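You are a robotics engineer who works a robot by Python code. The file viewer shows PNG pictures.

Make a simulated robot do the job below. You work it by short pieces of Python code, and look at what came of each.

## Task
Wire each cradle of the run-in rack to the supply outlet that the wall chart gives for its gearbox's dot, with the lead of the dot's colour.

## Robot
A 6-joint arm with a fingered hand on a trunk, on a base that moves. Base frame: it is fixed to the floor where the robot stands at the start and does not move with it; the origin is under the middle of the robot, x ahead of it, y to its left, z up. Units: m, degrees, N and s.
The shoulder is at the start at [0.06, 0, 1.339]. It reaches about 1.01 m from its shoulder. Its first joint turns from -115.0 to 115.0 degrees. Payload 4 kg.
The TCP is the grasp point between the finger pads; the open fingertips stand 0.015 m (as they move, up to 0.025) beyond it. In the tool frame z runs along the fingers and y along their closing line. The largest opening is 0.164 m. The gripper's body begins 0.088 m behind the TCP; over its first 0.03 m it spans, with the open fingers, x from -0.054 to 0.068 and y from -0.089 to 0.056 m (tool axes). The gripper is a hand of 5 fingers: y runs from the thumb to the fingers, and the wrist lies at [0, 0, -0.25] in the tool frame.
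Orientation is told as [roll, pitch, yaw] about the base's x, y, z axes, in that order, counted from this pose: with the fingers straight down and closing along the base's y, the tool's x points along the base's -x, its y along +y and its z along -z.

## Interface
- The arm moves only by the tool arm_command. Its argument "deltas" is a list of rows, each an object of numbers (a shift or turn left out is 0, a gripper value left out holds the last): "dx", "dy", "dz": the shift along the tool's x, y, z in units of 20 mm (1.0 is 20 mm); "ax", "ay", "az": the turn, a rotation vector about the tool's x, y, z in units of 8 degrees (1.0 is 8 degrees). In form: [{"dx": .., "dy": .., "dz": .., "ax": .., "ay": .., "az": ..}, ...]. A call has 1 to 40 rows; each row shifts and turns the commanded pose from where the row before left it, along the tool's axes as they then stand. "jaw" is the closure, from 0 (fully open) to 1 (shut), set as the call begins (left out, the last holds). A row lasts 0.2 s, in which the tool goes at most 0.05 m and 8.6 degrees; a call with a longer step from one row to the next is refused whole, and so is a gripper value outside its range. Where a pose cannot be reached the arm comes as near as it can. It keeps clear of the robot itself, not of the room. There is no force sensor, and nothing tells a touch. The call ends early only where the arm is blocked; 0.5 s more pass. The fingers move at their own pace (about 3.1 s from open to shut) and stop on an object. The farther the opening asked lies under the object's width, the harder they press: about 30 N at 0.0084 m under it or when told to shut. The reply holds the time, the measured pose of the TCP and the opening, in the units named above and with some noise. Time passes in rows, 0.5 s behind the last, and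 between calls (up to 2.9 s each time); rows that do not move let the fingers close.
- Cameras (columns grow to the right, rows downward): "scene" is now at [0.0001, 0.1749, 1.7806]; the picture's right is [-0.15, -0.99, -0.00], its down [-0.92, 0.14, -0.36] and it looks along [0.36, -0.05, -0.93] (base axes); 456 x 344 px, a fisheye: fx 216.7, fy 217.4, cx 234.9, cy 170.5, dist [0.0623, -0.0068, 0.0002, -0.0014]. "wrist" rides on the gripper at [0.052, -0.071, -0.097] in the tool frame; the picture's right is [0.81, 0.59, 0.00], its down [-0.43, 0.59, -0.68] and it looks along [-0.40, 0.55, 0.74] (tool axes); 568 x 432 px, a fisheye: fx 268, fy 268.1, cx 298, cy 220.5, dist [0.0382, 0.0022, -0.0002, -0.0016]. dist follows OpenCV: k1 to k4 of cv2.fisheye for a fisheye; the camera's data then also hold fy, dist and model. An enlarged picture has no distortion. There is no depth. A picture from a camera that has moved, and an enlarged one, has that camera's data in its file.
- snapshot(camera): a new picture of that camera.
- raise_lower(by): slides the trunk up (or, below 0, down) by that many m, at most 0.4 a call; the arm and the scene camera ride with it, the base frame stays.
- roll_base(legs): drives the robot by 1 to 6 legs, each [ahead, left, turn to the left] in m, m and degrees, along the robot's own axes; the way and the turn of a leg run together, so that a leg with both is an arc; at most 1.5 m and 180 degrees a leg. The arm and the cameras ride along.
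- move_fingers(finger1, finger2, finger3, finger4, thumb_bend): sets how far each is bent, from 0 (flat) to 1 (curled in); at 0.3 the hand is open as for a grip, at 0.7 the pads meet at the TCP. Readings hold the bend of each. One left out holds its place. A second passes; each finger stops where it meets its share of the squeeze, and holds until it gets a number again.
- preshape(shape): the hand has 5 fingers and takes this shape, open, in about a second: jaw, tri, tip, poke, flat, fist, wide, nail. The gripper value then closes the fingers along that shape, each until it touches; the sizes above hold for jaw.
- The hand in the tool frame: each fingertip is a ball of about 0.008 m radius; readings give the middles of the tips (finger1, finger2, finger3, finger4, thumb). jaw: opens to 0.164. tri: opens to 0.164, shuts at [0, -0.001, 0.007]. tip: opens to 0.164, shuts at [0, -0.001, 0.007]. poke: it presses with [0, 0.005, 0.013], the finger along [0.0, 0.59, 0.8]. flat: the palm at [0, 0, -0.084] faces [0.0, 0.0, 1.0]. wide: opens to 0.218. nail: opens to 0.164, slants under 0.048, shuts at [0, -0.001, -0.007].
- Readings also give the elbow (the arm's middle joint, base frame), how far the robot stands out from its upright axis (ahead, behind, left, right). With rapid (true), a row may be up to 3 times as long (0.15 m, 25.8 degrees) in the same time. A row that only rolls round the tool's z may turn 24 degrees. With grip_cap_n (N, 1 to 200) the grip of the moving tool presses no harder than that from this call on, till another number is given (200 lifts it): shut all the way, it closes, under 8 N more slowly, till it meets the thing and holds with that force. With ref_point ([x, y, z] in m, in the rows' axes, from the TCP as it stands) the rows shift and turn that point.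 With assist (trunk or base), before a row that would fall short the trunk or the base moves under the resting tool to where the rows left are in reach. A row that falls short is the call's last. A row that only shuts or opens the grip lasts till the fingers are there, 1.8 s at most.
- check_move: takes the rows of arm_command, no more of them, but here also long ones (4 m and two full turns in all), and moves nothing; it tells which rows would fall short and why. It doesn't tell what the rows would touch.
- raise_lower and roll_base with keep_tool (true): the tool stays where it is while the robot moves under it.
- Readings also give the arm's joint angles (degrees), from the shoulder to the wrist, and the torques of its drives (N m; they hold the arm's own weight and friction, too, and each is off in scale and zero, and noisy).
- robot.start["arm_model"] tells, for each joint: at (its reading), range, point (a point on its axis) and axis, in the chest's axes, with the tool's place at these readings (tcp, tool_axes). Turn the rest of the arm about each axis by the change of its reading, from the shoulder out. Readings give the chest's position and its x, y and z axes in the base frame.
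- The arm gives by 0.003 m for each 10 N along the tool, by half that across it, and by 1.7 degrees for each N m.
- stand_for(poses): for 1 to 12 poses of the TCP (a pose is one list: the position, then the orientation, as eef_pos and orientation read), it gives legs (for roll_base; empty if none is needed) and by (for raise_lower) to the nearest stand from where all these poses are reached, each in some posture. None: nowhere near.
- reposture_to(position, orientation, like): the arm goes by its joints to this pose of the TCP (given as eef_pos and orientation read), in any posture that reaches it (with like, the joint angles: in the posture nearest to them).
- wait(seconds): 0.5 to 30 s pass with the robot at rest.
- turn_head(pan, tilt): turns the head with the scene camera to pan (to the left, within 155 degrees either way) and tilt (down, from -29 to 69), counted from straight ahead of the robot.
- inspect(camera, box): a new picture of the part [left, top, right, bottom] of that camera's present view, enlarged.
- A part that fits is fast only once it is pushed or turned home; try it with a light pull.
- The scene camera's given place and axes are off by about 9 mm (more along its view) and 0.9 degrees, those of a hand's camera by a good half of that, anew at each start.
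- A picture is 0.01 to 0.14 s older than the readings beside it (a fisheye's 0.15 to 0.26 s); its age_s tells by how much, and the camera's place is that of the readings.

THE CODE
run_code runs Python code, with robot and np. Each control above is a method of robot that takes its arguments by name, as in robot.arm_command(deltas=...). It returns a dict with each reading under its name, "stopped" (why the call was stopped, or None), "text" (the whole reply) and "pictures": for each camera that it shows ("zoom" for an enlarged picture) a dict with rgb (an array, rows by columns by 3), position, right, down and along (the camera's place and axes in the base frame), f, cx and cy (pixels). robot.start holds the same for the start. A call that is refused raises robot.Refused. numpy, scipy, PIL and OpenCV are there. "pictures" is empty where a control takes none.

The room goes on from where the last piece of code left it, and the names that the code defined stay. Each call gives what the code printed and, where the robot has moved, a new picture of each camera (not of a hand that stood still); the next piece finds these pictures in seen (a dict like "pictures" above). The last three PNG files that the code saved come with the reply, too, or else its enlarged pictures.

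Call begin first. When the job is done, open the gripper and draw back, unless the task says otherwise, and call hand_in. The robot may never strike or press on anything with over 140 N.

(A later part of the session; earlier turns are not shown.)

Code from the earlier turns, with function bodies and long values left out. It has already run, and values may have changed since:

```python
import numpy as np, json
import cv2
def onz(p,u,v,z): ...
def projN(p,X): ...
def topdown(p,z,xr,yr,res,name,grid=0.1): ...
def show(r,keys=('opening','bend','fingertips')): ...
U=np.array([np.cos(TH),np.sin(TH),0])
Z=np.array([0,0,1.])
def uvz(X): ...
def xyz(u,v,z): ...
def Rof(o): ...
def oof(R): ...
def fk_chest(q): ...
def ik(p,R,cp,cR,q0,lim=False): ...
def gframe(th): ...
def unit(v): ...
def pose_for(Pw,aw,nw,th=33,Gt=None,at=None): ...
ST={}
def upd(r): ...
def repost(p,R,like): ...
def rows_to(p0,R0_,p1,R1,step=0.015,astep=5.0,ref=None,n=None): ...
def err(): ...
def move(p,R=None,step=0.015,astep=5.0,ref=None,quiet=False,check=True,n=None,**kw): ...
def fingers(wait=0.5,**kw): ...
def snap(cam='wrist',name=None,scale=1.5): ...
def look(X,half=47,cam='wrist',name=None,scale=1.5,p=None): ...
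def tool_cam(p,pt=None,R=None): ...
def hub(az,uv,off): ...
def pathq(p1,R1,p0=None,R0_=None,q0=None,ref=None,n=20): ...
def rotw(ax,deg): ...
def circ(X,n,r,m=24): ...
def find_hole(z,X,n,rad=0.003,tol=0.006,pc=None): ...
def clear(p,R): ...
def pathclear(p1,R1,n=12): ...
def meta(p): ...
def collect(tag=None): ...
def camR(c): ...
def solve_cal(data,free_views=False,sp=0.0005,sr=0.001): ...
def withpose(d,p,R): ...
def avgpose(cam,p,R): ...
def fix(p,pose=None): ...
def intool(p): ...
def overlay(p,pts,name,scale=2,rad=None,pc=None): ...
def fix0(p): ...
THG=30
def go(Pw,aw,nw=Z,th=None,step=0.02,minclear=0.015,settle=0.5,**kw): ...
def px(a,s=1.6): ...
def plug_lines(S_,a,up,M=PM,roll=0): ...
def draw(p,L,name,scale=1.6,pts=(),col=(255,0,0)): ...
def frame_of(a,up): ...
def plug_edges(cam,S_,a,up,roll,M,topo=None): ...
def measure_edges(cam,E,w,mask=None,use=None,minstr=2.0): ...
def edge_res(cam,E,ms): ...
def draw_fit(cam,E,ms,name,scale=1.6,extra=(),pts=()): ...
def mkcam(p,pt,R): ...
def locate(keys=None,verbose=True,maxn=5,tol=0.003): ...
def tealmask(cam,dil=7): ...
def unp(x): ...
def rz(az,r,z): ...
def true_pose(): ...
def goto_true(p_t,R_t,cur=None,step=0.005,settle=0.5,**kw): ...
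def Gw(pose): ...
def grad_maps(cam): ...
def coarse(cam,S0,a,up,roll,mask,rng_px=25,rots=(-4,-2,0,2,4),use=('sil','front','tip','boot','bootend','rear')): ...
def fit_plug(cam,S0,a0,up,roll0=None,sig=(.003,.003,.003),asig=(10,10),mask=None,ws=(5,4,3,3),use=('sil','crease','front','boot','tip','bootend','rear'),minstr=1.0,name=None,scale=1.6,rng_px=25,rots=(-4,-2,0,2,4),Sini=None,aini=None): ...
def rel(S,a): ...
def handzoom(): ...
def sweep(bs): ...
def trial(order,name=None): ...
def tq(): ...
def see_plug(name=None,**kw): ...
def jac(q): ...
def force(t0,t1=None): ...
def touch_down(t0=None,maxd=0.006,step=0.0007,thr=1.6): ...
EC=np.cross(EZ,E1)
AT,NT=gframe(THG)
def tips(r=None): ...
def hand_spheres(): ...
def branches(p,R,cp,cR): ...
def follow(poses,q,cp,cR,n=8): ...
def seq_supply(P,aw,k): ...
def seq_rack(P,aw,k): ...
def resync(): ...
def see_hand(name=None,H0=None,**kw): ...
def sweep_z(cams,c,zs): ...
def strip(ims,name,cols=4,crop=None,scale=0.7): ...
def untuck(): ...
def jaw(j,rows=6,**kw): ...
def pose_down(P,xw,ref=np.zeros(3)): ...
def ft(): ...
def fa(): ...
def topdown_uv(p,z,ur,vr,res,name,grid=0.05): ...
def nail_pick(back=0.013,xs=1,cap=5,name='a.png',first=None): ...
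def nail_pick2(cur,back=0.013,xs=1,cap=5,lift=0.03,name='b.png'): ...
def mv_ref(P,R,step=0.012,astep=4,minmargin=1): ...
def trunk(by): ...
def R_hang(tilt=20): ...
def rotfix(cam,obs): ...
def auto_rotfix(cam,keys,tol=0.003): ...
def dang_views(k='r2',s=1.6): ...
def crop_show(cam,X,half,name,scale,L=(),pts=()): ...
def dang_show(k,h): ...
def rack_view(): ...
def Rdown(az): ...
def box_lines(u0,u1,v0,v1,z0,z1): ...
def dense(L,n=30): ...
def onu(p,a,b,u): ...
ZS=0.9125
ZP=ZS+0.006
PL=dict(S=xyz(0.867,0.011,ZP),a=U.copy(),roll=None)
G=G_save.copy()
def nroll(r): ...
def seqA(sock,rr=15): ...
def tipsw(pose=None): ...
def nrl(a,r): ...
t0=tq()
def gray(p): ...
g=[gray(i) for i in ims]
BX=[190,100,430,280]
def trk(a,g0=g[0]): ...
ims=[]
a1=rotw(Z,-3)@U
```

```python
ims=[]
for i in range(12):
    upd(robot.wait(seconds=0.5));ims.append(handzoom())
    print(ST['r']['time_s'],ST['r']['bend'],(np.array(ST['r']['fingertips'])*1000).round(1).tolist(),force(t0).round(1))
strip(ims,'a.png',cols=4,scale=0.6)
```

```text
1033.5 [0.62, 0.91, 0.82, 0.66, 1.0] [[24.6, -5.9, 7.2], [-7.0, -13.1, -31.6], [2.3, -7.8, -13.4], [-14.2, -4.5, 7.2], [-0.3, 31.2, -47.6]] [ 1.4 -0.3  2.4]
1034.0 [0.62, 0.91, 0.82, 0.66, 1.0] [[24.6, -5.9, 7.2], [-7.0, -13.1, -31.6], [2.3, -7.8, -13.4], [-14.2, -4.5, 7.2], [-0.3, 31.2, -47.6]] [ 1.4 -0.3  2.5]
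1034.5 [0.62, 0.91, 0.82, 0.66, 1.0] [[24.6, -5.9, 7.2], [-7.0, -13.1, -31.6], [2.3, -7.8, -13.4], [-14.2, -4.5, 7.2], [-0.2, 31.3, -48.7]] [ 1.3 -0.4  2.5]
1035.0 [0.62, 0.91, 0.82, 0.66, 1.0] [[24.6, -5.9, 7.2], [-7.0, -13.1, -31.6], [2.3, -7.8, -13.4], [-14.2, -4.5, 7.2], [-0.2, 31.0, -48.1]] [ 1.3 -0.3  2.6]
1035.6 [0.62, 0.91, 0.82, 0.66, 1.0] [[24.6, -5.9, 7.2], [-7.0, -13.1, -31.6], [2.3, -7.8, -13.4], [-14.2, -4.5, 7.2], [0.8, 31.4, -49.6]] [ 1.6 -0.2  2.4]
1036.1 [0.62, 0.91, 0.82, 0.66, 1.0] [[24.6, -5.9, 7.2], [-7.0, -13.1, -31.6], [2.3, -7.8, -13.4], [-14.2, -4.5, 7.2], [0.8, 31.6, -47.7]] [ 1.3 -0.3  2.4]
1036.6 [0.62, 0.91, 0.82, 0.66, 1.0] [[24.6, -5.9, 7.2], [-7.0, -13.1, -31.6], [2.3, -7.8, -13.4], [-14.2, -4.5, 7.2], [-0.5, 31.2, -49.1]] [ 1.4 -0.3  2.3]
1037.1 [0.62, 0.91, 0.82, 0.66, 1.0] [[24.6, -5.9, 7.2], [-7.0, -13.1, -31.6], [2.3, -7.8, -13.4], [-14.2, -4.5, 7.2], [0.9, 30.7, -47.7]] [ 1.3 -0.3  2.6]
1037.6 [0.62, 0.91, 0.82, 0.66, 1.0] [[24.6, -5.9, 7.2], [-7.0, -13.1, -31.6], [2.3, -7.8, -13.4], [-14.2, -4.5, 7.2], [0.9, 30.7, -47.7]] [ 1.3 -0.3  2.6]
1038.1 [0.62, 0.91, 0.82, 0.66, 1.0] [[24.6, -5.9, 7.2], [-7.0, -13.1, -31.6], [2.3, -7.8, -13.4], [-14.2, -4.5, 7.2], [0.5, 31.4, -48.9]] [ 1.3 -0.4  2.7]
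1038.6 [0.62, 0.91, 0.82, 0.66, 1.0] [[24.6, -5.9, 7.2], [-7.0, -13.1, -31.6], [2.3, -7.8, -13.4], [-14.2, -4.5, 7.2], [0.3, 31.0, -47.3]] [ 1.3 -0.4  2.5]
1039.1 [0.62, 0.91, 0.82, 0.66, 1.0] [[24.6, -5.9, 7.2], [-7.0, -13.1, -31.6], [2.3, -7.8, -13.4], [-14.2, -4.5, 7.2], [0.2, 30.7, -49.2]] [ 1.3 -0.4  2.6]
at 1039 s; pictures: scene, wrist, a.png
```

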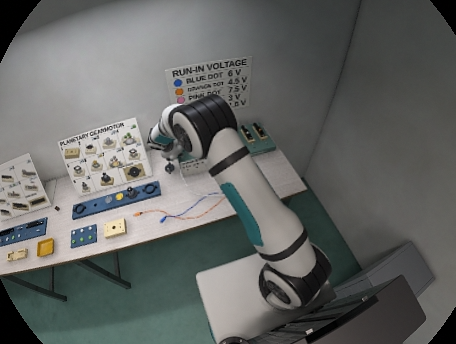

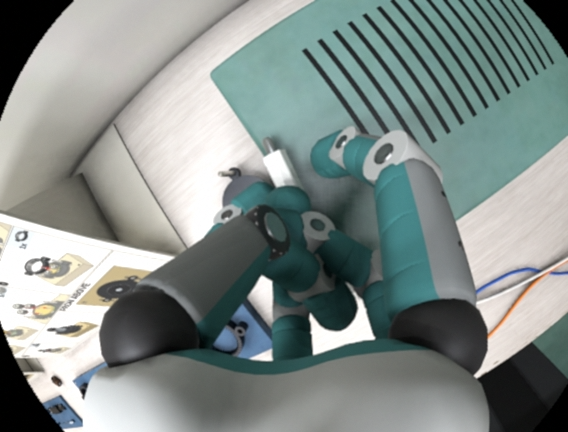

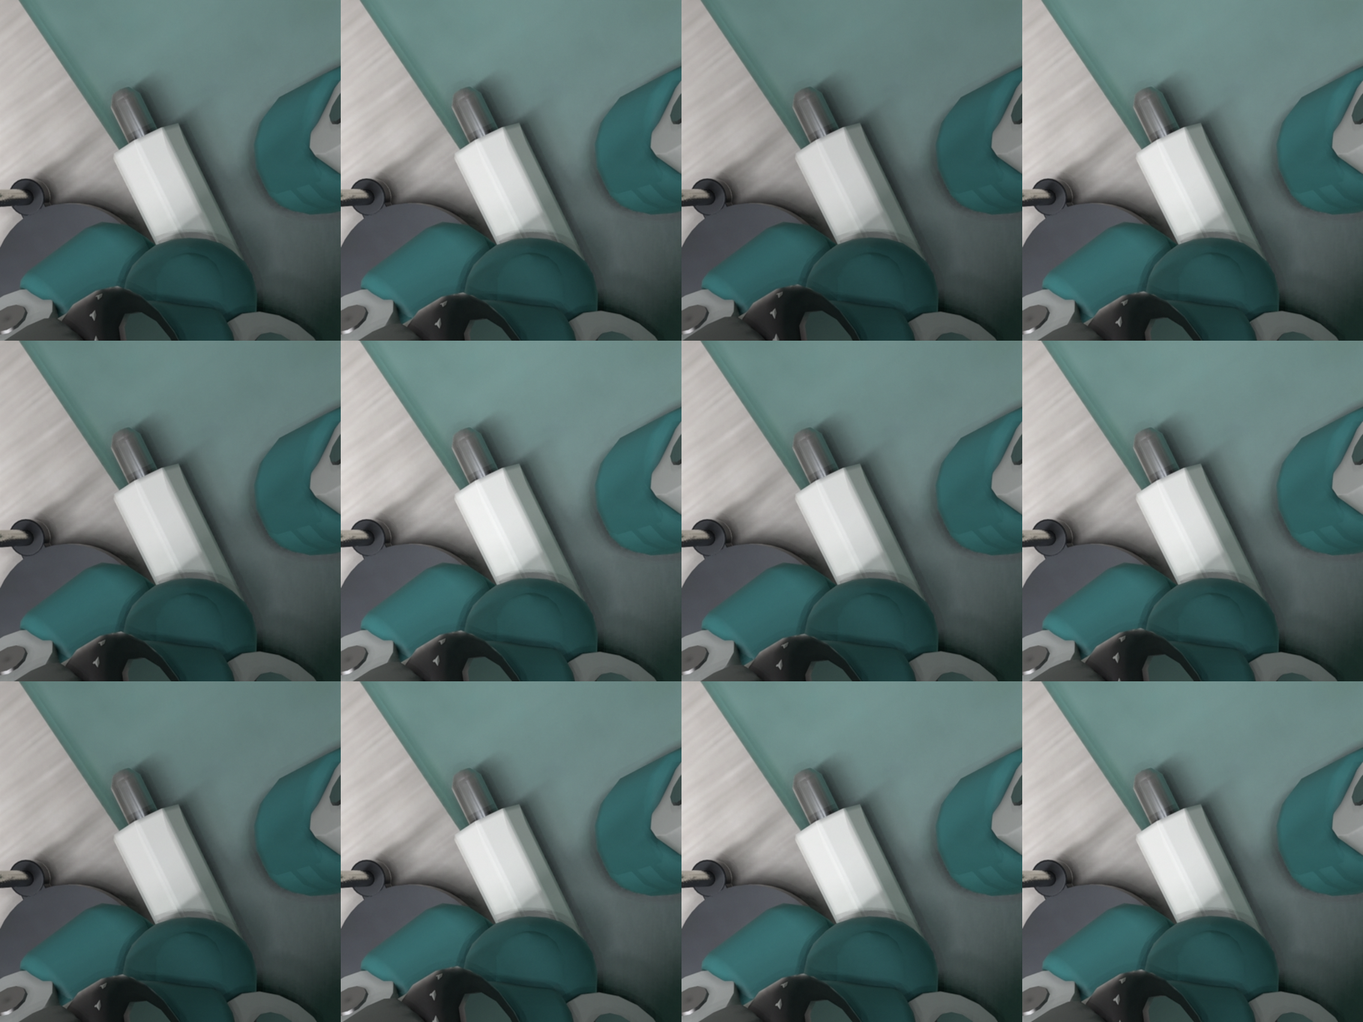

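```python
def fs(): return ST['r']['time_s'],ST['r']['bend'],(np.array(ST['r']['fingertips'])[:4]*1000).round(1).tolist(),force(t0).round(1)
print(ST['r']['text'])
ims=[]
fingers(finger1=0.655,wait=0);print(*fs());ims.append(handzoom())
for i in range(7):
    upd(robot.wait(seconds=0.5));ims.append(handzoom());print(*fs())
strip(ims,'a.png',cols=4,scale=0.6)
```

```text
time_s: 1039.1
eef_pos: [0.8032, -0.2552, 0.9223]
orientation: [-30.1, 12.1, 67.1]
opening: 0.0564
shape: fingers
bend: [0.62, 0.91, 0.82, 0.66, 1.0]
fingertips: [[0.0246, -0.0059, 0.0072], [-0.007, -0.0131, -0.0316], [0.0023, -0.0078, -0.0134], [-0.0142, -0.0045, 0.0072], [0.0002, 0.0307, -0.0492]]
joint angles: [-21.8, 47.5, 0.0, 85.2, -45.8, 31.3, -122.0]
joint torques: [0.8, -23.35, 0.59, -7.15, -0.01, -0.36, 0.0]
elbow: [0.3814, -0.1777, 1.3821]
trunk travel left (down, up): [-0.698, 0.292]
robot x, y, heading: [0.0387, -0.1661, -20.0]
stands out: [0.773, 0.348, 0.308, 0.308]
chest position: [0.039, -0.1646, 1.1709]
chest axes: [[0.9397, -0.3419, -0.0018], [0.3419, 0.9397, -0.0016], [0.0022, 0.0009, 1.0]]
head pan, tilt: [-20.0, 50.0]
1040.4 [0.66, 0.91, 0.82, 0.66, 1.0] [[18.1, -2.3, 4.3], [-7.0, -13.1, -31.6], [2.3, -7.8, -13.4], [-14.7, -5.0, 6.2]] [1.2 1.1 3.5]
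1040.9 [0.64, 0.91, 0.82, 0.66, 1.0] [[19.5, -4.7, 6.8], [-7.0, -13.1, -31.6], [2.3, -7.8, -13.4], [-14.8, -4.9, 6.6]] [-1.8  0.   3. ]
1041.5 [0.66, 0.91, 0.82, 0.66, 1.0] [[15.6, -6.8, 6.1], [-7.0, -13.1, -31.6], [2.3, -7.8, -13.4], [-14.8, -4.9, 6.6]] [1.7 1.  1.7]
1042.1 [0.63, 0.91, 0.82, 0.66, 1.0] [[23.0, -2.0, 7.3], [-7.0, -13.1, -31.6], [2.3, -7.8, -13.4], [-14.8, -4.9, 6.6]] [-1.1 -0.1  4. ]
1042.7 [0.68, 0.91, 0.82, 0.65, 1.0] [[11.0, -9.4, 6.6], [-7.0, -13.1, -31.6], [2.3, -7.8, -13.4], [-16.3, -4.1, 7.1]] [0.8 0.4 0.9]
1043.3 [0.63, 0.91, 0.82, 0.66, 1.0] [[23.4, -0.4, 6.2], [-7.0, -13.1, -31.6], [2.0, -8.3, -14.4], [-15.5, -4.6, 6.3]] [-0.5  0.4  4. ]
1043.9 [0.67, 0.91, 0.82, 0.66, 1.0] [[10.1, -12.5, 5.9], [-7.0, -13.1, -31.6], [1.6, -7.7, -14.1], [-16.5, -4.5, 6.5]] [ 0.4  0.2 -0. ]
1044.5 [0.63, 0.91, 0.82, 0.66, 1.0] [[25.1, -0.2, 5.9], [-7.0, -13.1, -31.6], [1.5, -9.0, -14.0], [-14.9, -4.8, 6.6]] [1.1 1.1 3. ]
at 1045 s; pictures: scene, wrist, a.png
```

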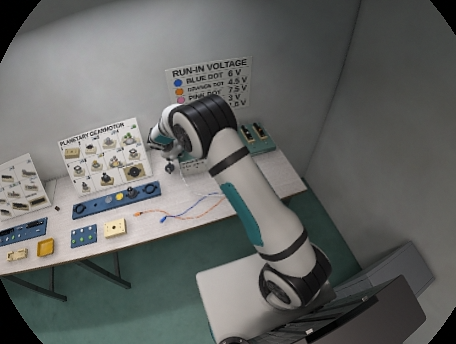

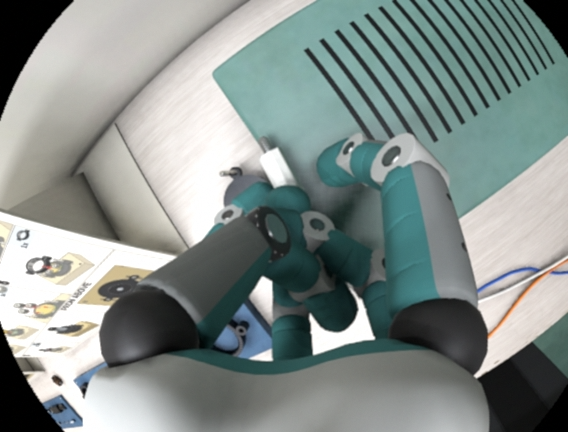

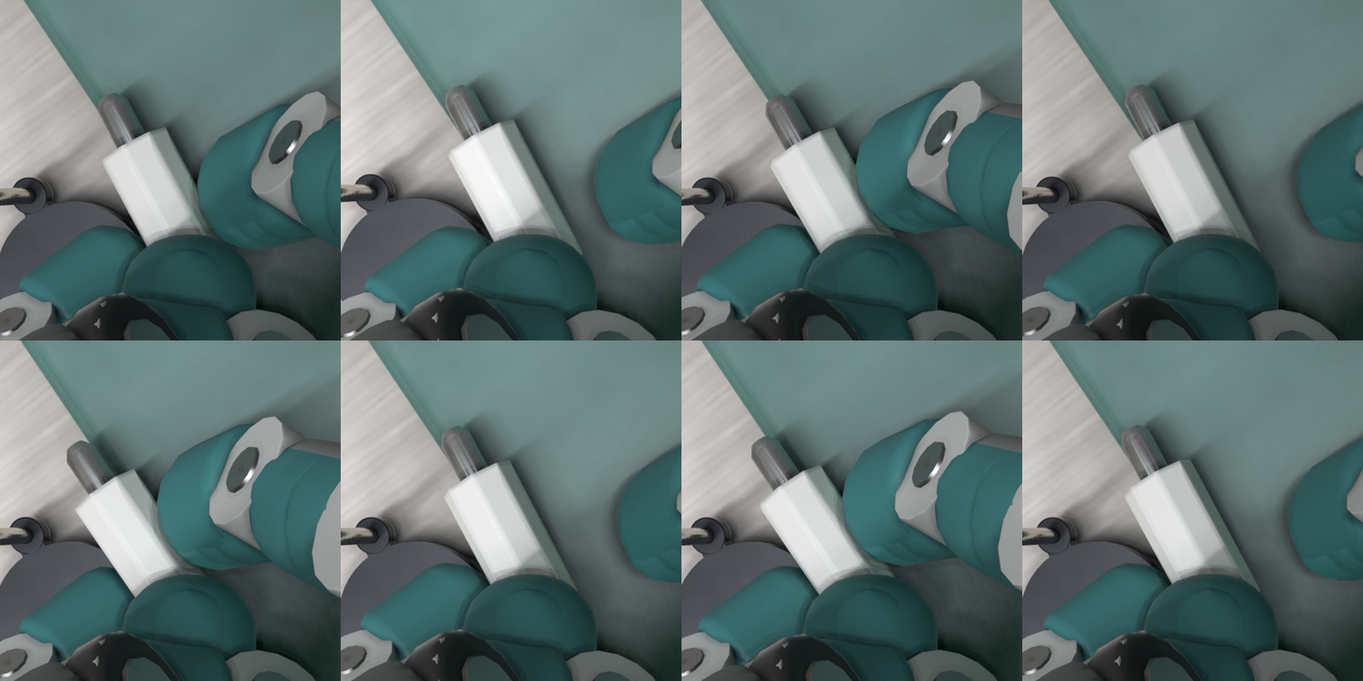

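```python
ims=[]
fingers(finger1=0.58,wait=0);print(*fs());ims.append(handzoom())
for i in range(7):
    upd(robot.wait(seconds=0.5+0.033*(i%3)));ims.append(handzoom());print(*fs())
strip(ims,'a.png',cols=4,scale=0.6)
```

```text
1046.1 [0.57, 0.91, 0.82, 0.66, 1.0] [[31.8, -10.9, 6.7], [-7.0, -13.1, -31.6], [1.5, -9.0, -14.0], [-15.8, -5.2, 6.2]] [ 0.2  0.5 -0.3]
1046.6 [0.57, 0.91, 0.82, 0.66, 1.0] [[33.3, -11.3, 6.6], [-7.0, -13.1, -31.6], [1.5, -9.0, -14.0], [-15.8, -5.2, 6.2]] [ 0.5  0.2 -0.6]
1047.1 [0.57, 0.91, 0.82, 0.66, 1.0] [[33.3, -11.3, 6.6], [-7.0, -13.1, -31.6], [1.5, -9.0, -14.0], [-15.8, -5.2, 6.2]] [ 0.4  0.4 -0.5]
1047.7 [0.57, 0.91, 0.82, 0.66, 1.0] [[33.3, -11.3, 6.6], [-6.1, -13.8, -30.9], [1.5, -9.0, -14.0], [-15.8, -5.2, 6.2]] [ 0.3  0.5 -0.4]
1048.2 [0.57, 0.91, 0.82, 0.66, 1.0] [[33.3, -11.3, 6.6], [-7.0, -12.7, -31.5], [1.5, -9.0, -14.0], [-15.8, -5.2, 6.2]] [ 0.5  0.2 -0.6]
1048.7 [0.57, 0.91, 0.82, 0.66, 1.0] [[33.3, -11.3, 6.6], [-7.3, -14.3, -30.4], [1.5, -9.0, -14.0], [-15.8, -5.2, 6.2]] [ 0.3  0.4 -0.6]
1049.3 [0.57, 0.91, 0.82, 0.66, 1.0] [[33.3, -11.3, 6.6], [-6.9, -12.6, -30.8], [1.5, -9.0, -14.0], [-15.8, -5.2, 6.2]] [ 0.5  0.4 -0.6]
1049.8 [0.57, 0.91, 0.82, 0.66, 1.0] [[33.3, -11.3, 6.6], [-6.9, -12.6, -30.8], [1.5, -9.0, -14.0], [-15.8, -5.2, 6.2]] [ 0.3  0.3 -0.2]
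at 1050 s; pictures: scene, wrist, a.png
```

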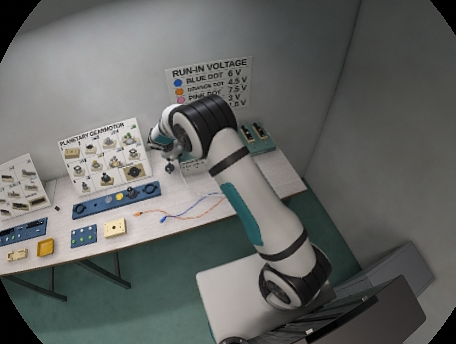

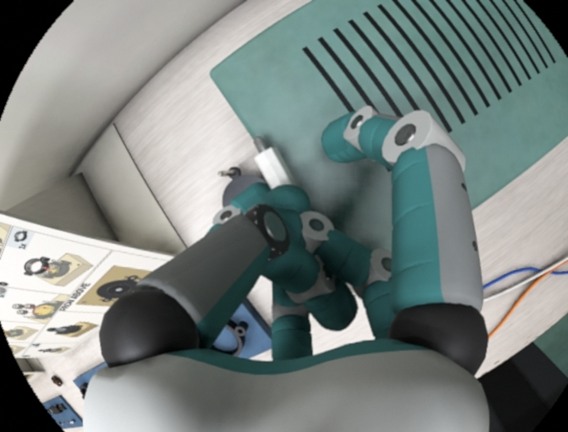

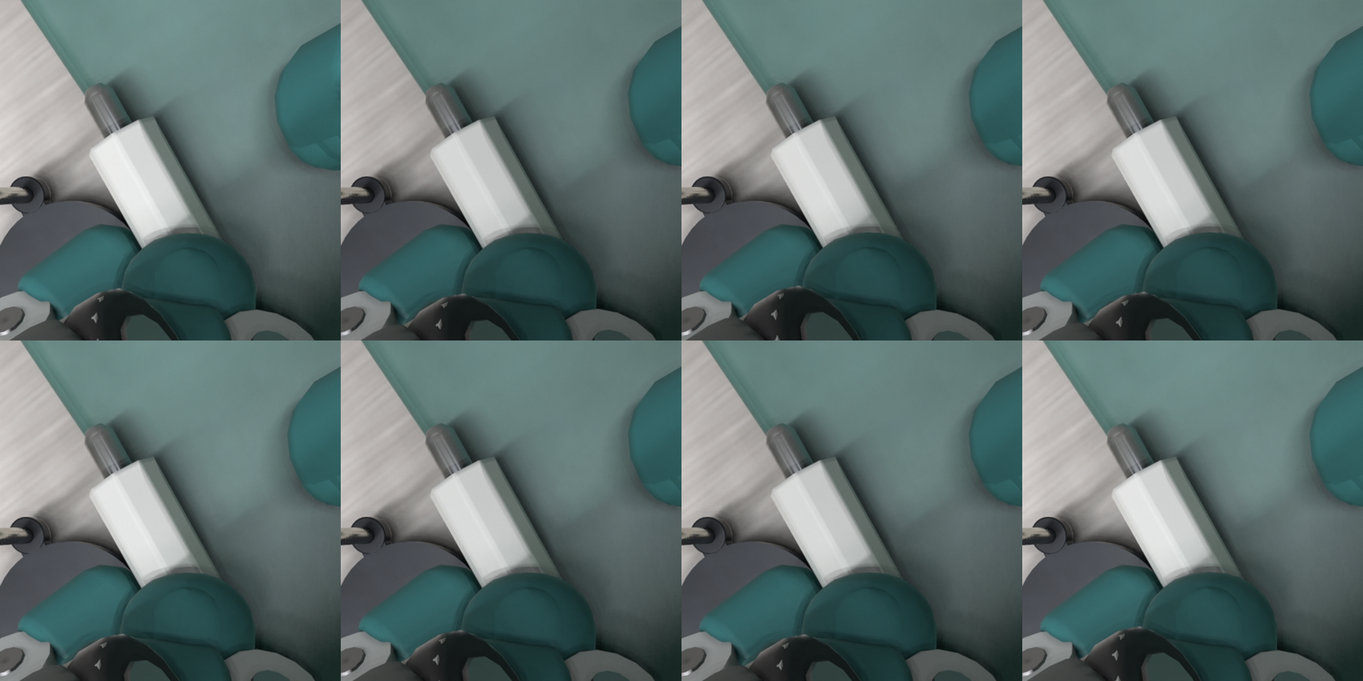

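```python
PL.update(S=xyz(0.8665,0.0275,ZP),a=rotw(Z,-1)@U,roll=None);cur=see_plug('b.png',rng_px=40,asig=(3,8))
print(uvz(Gw(cur)),tipsw(cur))
z=mkcam(handzoom(),*cur)
draw(z,[[xyz(u,v,ZS) for u in np.linspace(0.84,0.9,5)] for v in (0.028,0.030,0.032)],'a.png',1.5)
```

```text
plug [0.8699 0.0289 0.9185] [ 0.9971 -0.0729 -0.0221] score 47.6 91 [ 3.33  0.42 -1.36] [-1.3  3.2]
[0.8488 0.0281 0.9174] [array([852.3,  -4. , 927.9]), array([849.6,  43.7, 915.2])]
at 1050 s; pictures: b.png, a.png
```

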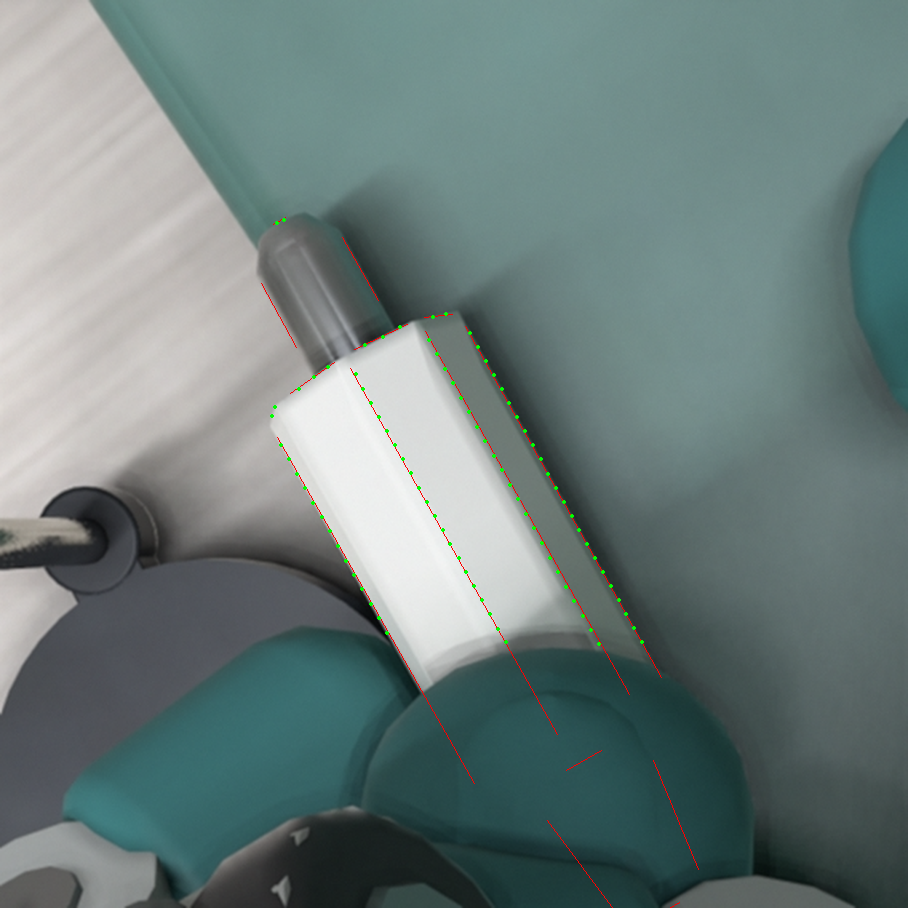

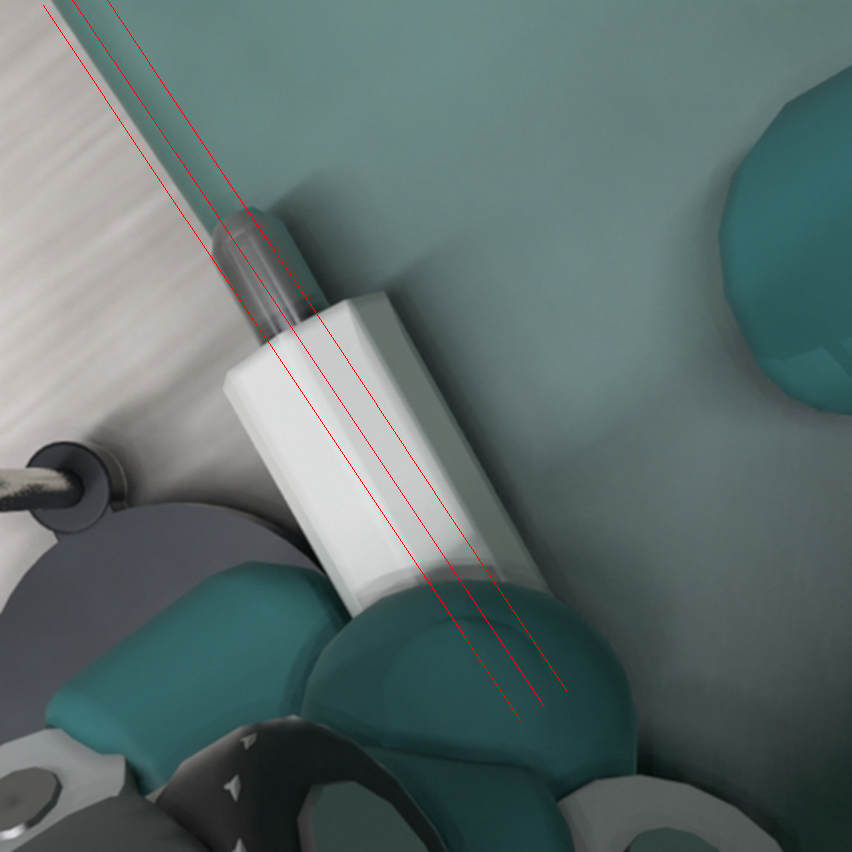

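```python
ims=[]
a1=rotw(Z,-3)@U
for rl,u_ in ((22,0.851),(32,0.853)):
    n1=nrl(a1,rl);e1=np.cross(n1,a1);Pg=xyz(u_,0.0301,0.9187)-0.0013*e1-0.0005*n1
    c=pathq(*pose_for(Pg,a1,n1,THG));print(c)
    goto_true(*pose_for(Pg,a1,n1,THG),step=0.002,astep=1.5,ref=G);print(tipsw(),force(t0).round(1));ims.append(handzoom())
t0=tq()
fingers(finger1=0.64,wait=0.5);print(*fs());ims.append(handzoom())
upd(robot.wait(seconds=0.6));print(*fs());ims.append(handzoom())
strip(ims,'a.png',cols=4,scale=0.7)
H=see_hand('b.png',H0=dict(S=G+0.017*AT-0.001*EC,a=AT,roll=None))
```

```text
{'q': array([ -24.8601,   50.8757,    0.    ,   80.6305,  -51.9481,   41.0826, -120.2217]), 'margin': np.float64(39.91739466512846), 'j6': np.float64(31.37848281169791), 'jump': np.float64(0.5122629751207057)}
G [0.8525 0.0269 0.9195] err mm [0.7 0.6 0.3] deg [ 0.22  0.09 -0.13] q [ -24.7   50.9    0.    80.4  -51.7   41.1 -120.4]
[array([855.9,  -3.1, 935.4]), array([852.9,  41.7, 914.6])] [ 0.8  0.9 -1.7]
{'q': array([ -27.4617,   55.2617,    0.    ,   75.1482,  -56.5881,   50.7938, -120.6145]), 'margin': np.float64(30.206201782878587), 'j6': np.float64(41.36920771005112), 'jump': np.float64(0.5018350188297944)}
G [0.8519 0.0295 0.918 ] err mm [-0.6  1.1 -0.6] deg [0.17 0.03 0.27] q [ -27.6   55.4    0.    75.1  -56.7   50.7 -120.7]
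[array([855.7,   3.3, 938.8]), array([852.1,  43.7, 910.5])] [ 1.   1.1 -2.7]
1055.8 [0.64, 0.91, 0.83, 0.66, 1.0] [[19.4, -5.4, 5.9], [-6.3, -13.9, -30.9], [1.5, -9.0, -14.0], [-15.8, -5.2, 6.2]] [-0.   0.1 -0.1]
1056.4 [0.64, 0.91, 0.83, 0.66, 1.0] [[19.4, -5.4, 5.9], [-6.3, -13.9, -30.9], [1.5, -9.0, -14.0], [-15.8, -5.2, 6.2]] [ 0.2 -0.1 -0.2]
in hand ('S-G (a,n,c) mm', array([18.24,  1.16,  0.89]), 'pitch,yaw', array([-2.8,  1.9])) roll -1 score 51.9 97
at 1056 s; pictures: scene, wrist, a.png, b.png
```

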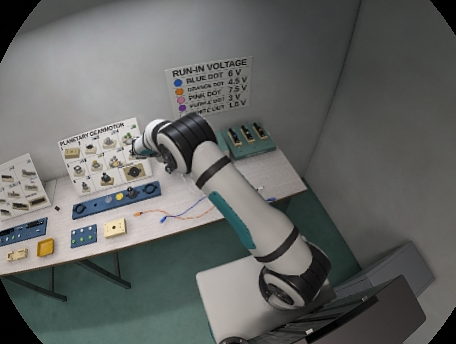

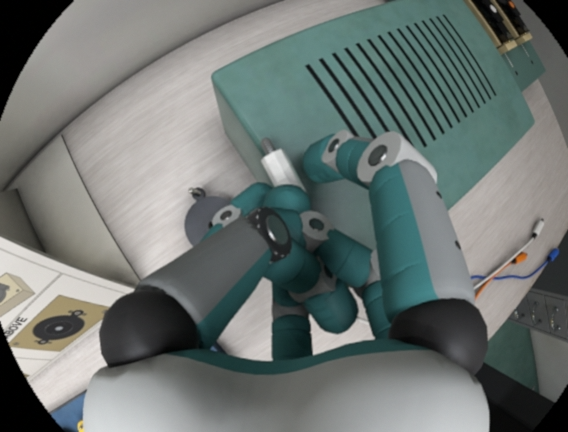

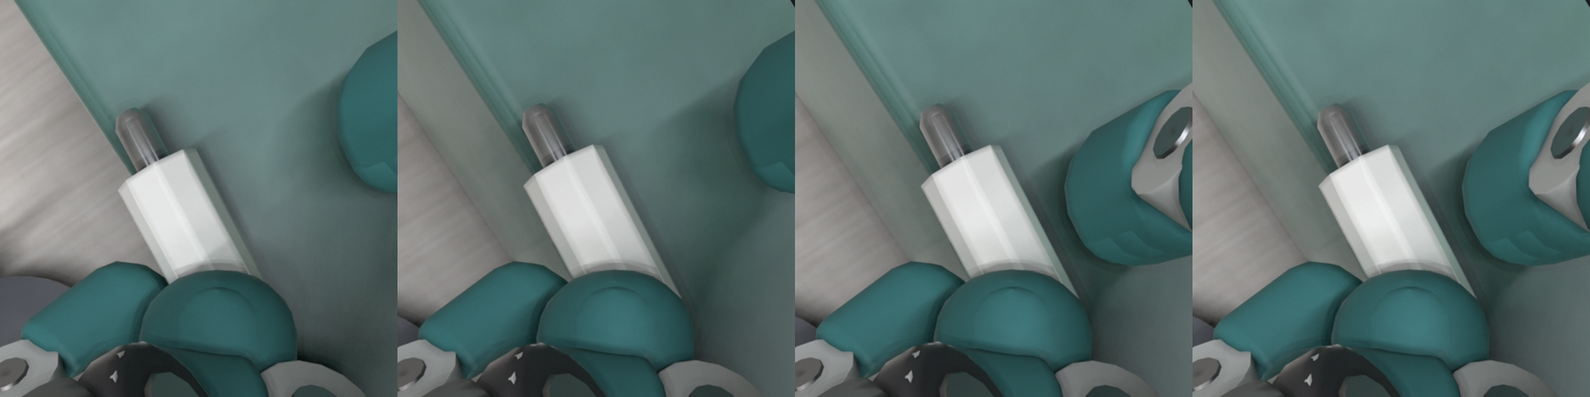

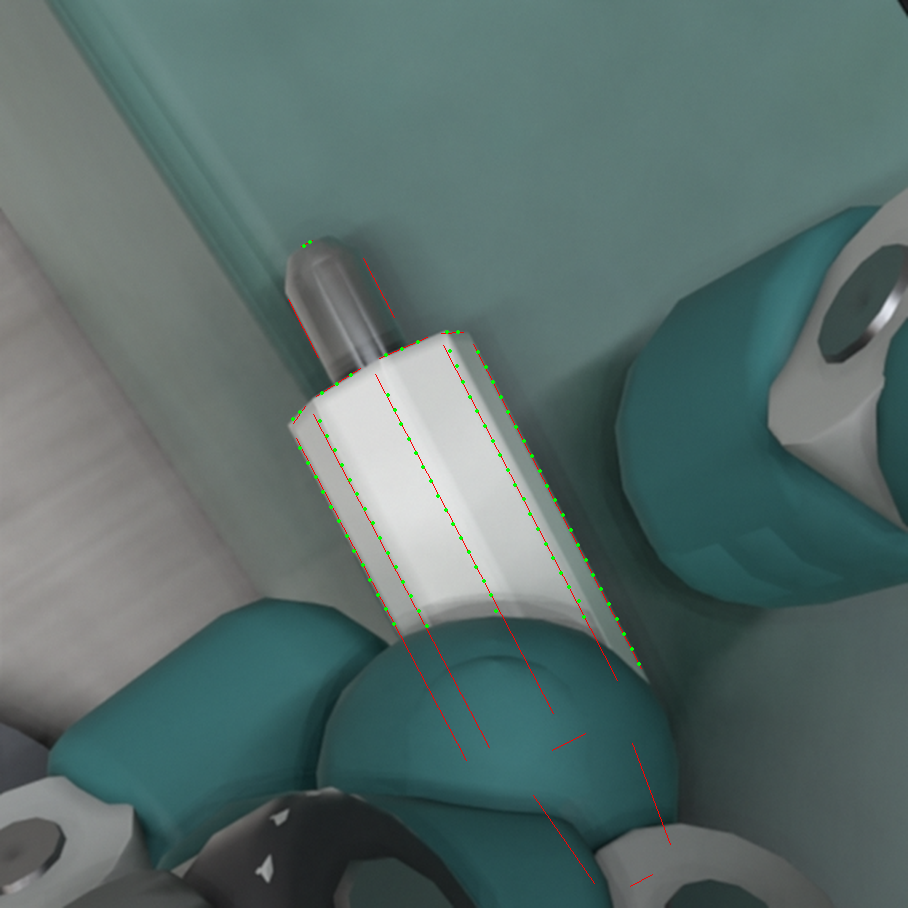

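```python
ims=[]
for b in (0.66,0.67,0.68):
    fingers(finger1=b,finger4=b,wait=0.5);print(b,*fs());ims.append(handzoom())
upd(robot.wait(seconds=0.63));print(*fs());ims.append(handzoom())
strip(ims,'a.png',cols=4,scale=0.7)
H=see_hand('b.png',H0=H)
```

```text
0.66 1057.8 [0.66, 0.91, 0.83, 0.66, 1.0] [[15.9, -4.4, 6.2], [-6.3, -13.9, -30.9], [1.8, -9.3, -14.7], [-15.8, -5.2, 6.2]] [-0.1  0.1  0.2]
0.67 1059.4 [0.67, 0.91, 0.83, 0.67, 1.0] [[14.1, -3.7, 6.2], [-6.3, -13.9, -30.9], [1.8, -9.3, -14.7], [-13.5, -3.7, 7.0]] [ 0.2 -0.  -0.1]
0.68 1061.2 [0.67, 0.91, 0.83, 0.67, 1.0] [[11.8, -4.3, 6.7], [-7.7, -13.1, -31.2], [1.8, -9.3, -14.7], [-11.7, -4.5, 7.9]] [0.2 0.4 1.2]
1061.8 [0.67, 0.91, 0.83, 0.67, 1.0] [[11.8, -4.3, 6.7], [-8.0, -13.7, -31.7], [1.8, -9.3, -14.7], [-11.7, -4.5, 7.9]] [0.2 0.2 1.1]
in hand ('S-G (a,n,c) mm', array([18.33,  1.07,  0.31]), 'pitch,yaw', array([-2. ,  1.4])) roll -1 score 31.7 74
at 1062 s; pictures: scene, wrist, a.png, b.png
```

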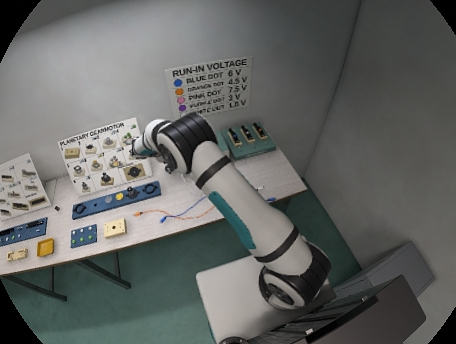

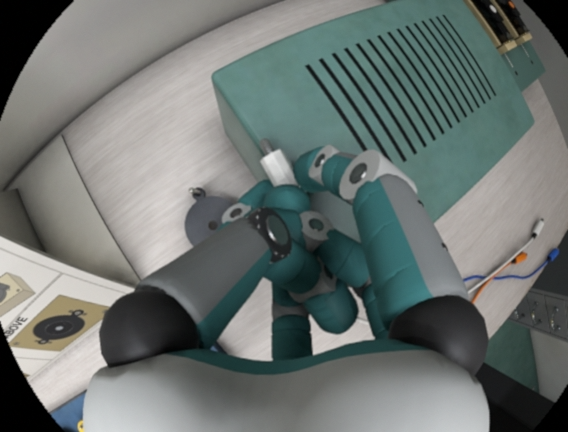

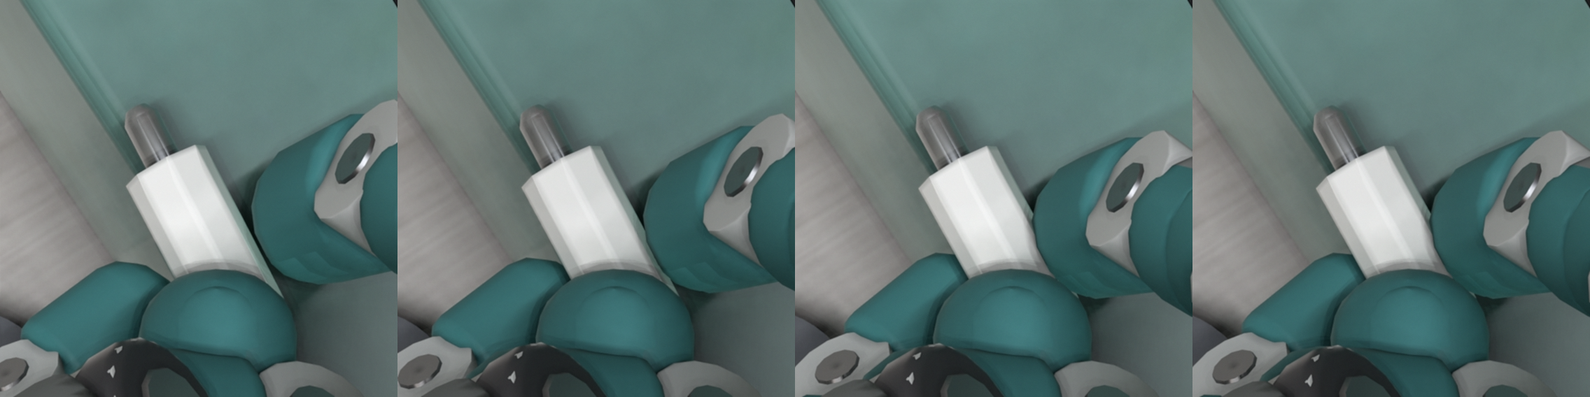

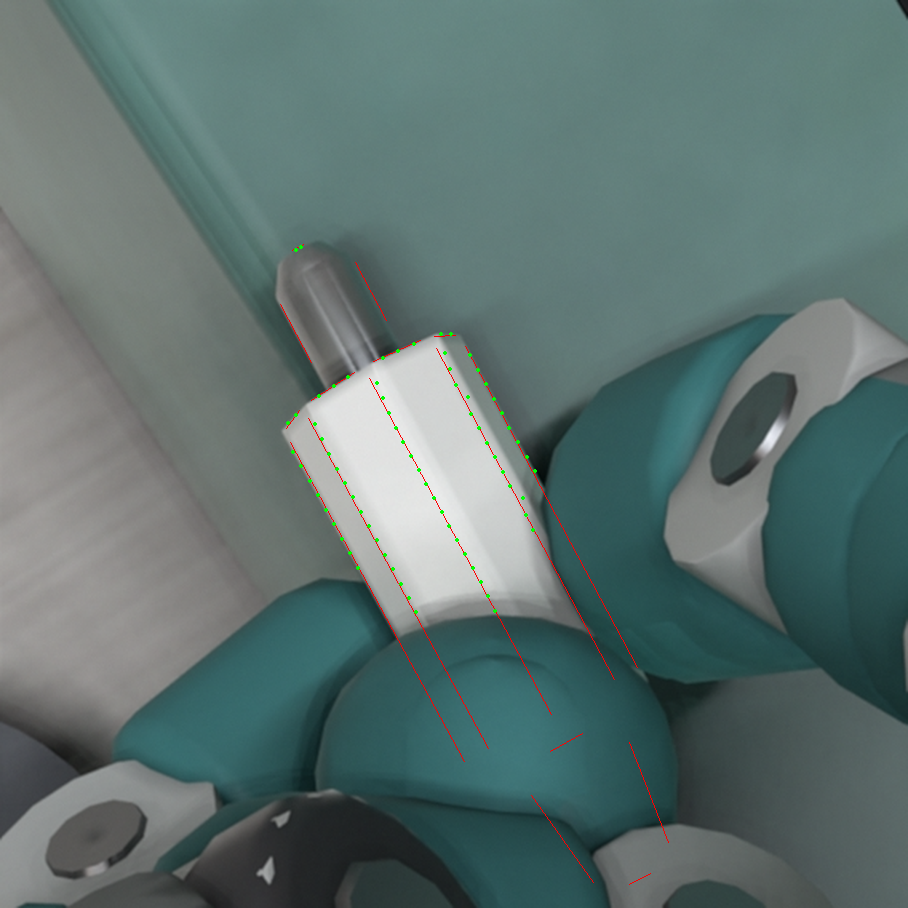

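```python
ims=[]
for b in (0.69,0.70):
    fingers(finger1=b,finger4=b,wait=0.5);print(b,*fs());ims.append(handzoom())
move(ST['cp_']+0.004*Z,step=0.002);print(*fs());ims.append(handzoom())
upd(robot.wait(seconds=1.03));print(*fs());ims.append(handzoom())
strip(ims,'a.png',cols=4,scale=0.7)
H=see_hand('b.png',H0=H)
```

```text
0.69 1063.1 [0.67, 0.91, 0.83, 0.68, 1.0] [[11.9, -3.3, 8.0], [-7.9, -14.0, -30.9], [1.8, -9.3, -14.7], [-11.2, -2.8, 6.6]] [ 0.4 -0.4  0.9]
0.7 1064.9 [0.69, 0.92, 0.83, 0.69, 1.0] [[9.0, -2.8, 6.6], [-8.1, -14.0, -32.3], [3.1, -10.2, -14.7], [-9.2, -1.3, 7.3]] [0.6 2.1 0.2]
G [0.8536 0.0289 0.9212] err mm [ 1.1  0.5 -1.4] deg [0.24 0.19 0.07] q [ -27.5   55.     0.    75.1  -56.4   50.8 -121.2]
1066.1 [0.7, 0.91, 0.83, 0.7, 1.0] [[6.9, -3.1, 6.0], [-6.9, -14.6, -31.9], [3.1, -10.2, -14.7], [-8.6, -1.7, 5.6]] [ 1.2  1.  -0.3]
1067.2 [0.7, 0.91, 0.83, 0.68, 1.0] [[8.6, -2.2, 5.3], [-6.9, -14.6, -31.9], [3.1, -10.2, -14.7], [-11.0, -4.9, 6.7]] [-0.8  0.6  0.5]
in hand ('S-G (a,n,c) mm', array([24.25,  0.01, -1.45]), 'pitch,yaw', array([-0.8, -0.4])) roll 2 score 33.6 65
at 1068 s; pictures: scene, wrist, a.png, b.png
```

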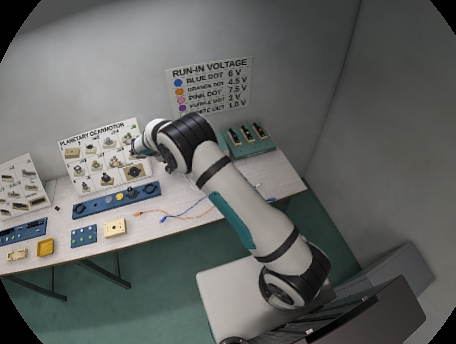

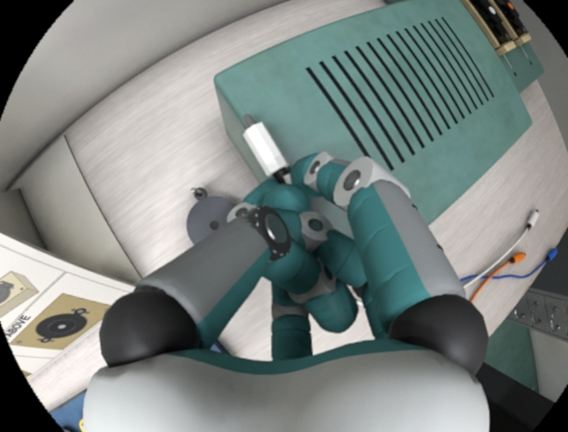

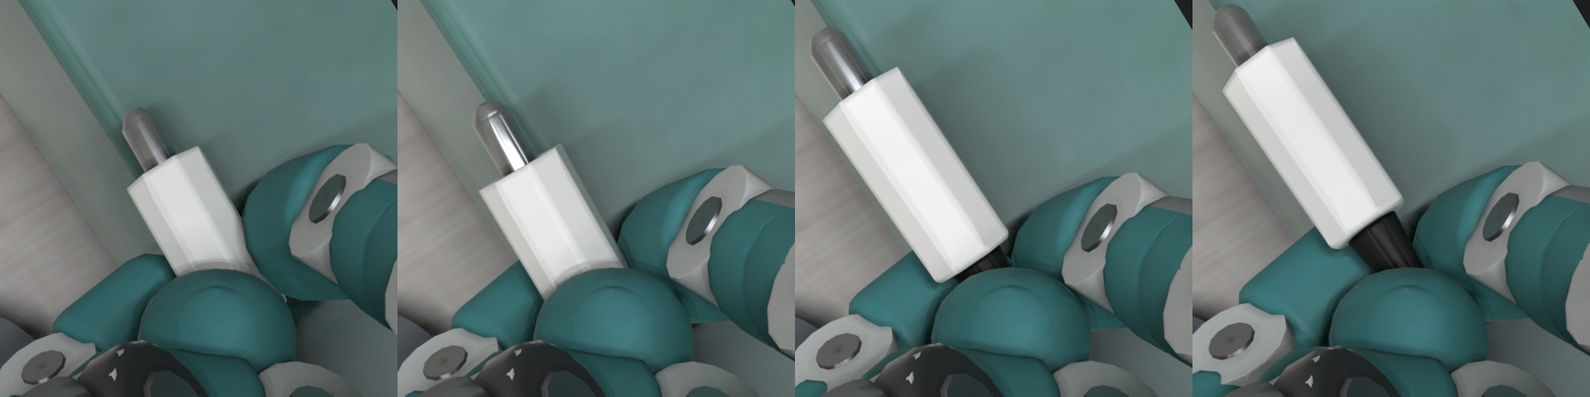

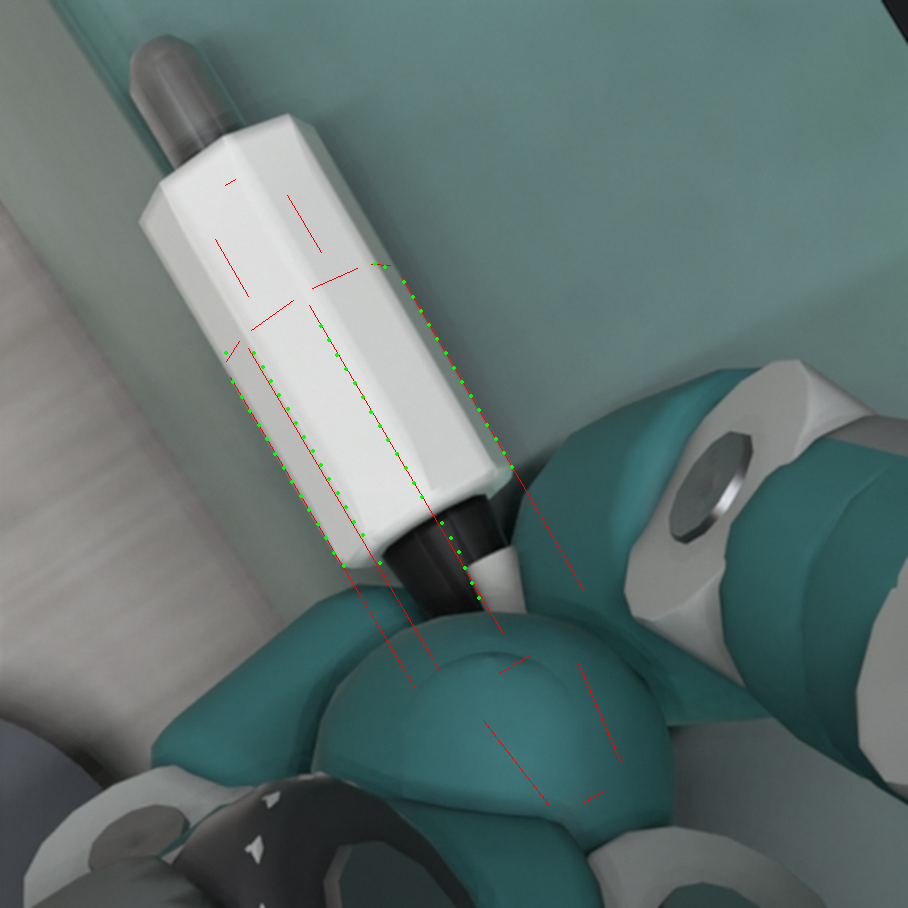

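```python
ims=[handzoom()];print(*fs())
a1=rotw(Z,-3)@U
mv_ref(ST['cp_']+ST['cR_']@G+0.010*Z,ST['cR_'],step=0.005);ims.append(handzoom());print(*fs())
p_,R_=pose_for(xyz(0.848,0.010,0.929),a1,nrl(a1,10),THG)
mv_ref(p_+R_@G,R_,step=0.005,astep=4);ims.append(handzoom());print(*fs())
upd(robot.wait(seconds=0.6));ims.append(handzoom());print(*fs())
strip(ims,'a.png',cols=4,scale=0.7)
```

```text
1067.2 [0.7, 0.91, 0.83, 0.68, 1.0] [[8.6, -2.2, 5.3], [-6.9, -14.6, -31.9], [3.1, -10.2, -14.7], [-11.0, -4.9, 6.7]] [-0.8  0.6  0.5]
G [0.8536 0.0285 0.9322] err mm [ 1.2  0.1 -0.4] deg [0.24 0.19 0.07] q [ -27.5   53.9    0.    75.4  -55.9   51.3 -122.1]
1072.2 [0.69, 0.92, 0.83, 0.7, 1.0] [[8.6, -2.5, 7.3], [-8.1, -14.1, -32.0], [3.1, -10.2, -14.7], [-6.3, -3.6, 6.9]] [ 0.   0.2 -0.2]
G [0.8489 0.0104 0.9279] err mm [ 0.9  0.4 -1.1] deg [-0.09  0.04  0.2 ] q [ -19.7   45.     0.    87.8  -43.4   28.6 -125.4]
1074.0 [0.7, 0.92, 0.83, 0.7, 1.0] [[7.6, -3.4, 6.9], [-8.1, -14.1, -32.0], [3.1, -10.2, -14.7], [-8.2, -2.9, 7.2]] [-2.  -1.6  3.4]
1074.7 [0.7, 0.92, 0.83, 0.7, 1.0] [[7.6, -3.4, 6.9], [-8.1, -14.1, -32.0], [3.1, -10.2, -14.7], [-8.2, -2.9, 7.2]] [-1.7 -1.6  3.4]
at 1075 s; pictures: scene, wrist, a.png
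```

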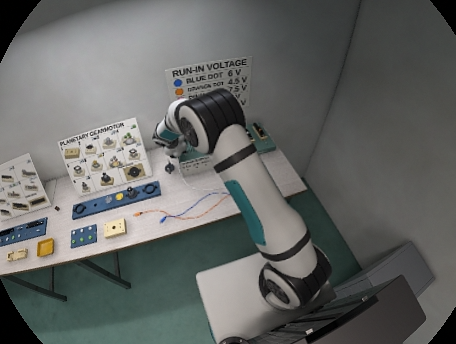

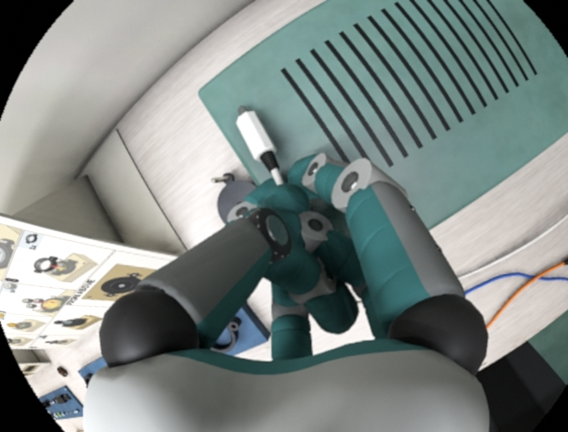

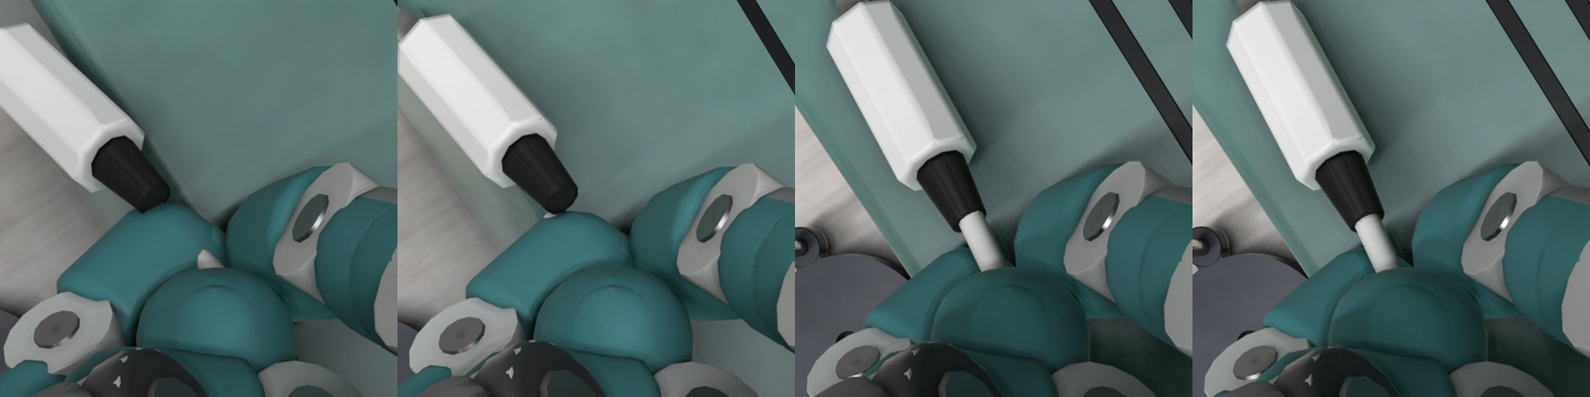

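```python
ims=[]
fingers(finger1=0.62,finger4=0.62,wait=1);print(*fs());ims.append(robot.inspect(camera='wrist',box=[190,70,370,250])['pictures']['zoom'])
move(ST['cp_']+0.02*Z,step=0.006);upd(robot.wait(seconds=1));print(*fs());ims.append(robot.inspect(camera='wrist',box=[190,70,370,250])['pictures']['zoom'])
strip(ims,'a.png',cols=2,scale=1)
```

```text
1076.8 [0.62, 0.92, 0.83, 0.62, 1.0] [[23.2, -7.6, 6.4], [-8.1, -14.1, -32.0], [3.1, -10.2, -14.7], [-22.8, -7.9, 7.1]] [-1.7 -1.7  3.3]
G [0.8492 0.0125 0.9481] err mm [ 1.2  2.5 -0.9] deg [-0.24  0.21  0.18] q [ -19.7   43.1    0.    87.7  -40.9   30.1 -128.2]
1079.0 [0.62, 0.92, 0.83, 0.62, 1.0] [[23.2, -7.6, 6.4], [-8.1, -14.1, -32.0], [3.1, -10.2, -14.7], [-22.8, -7.9, 7.1]] [-2.4 -1.7  3.6]
at 1079 s; pictures: scene, wrist, a.png
```

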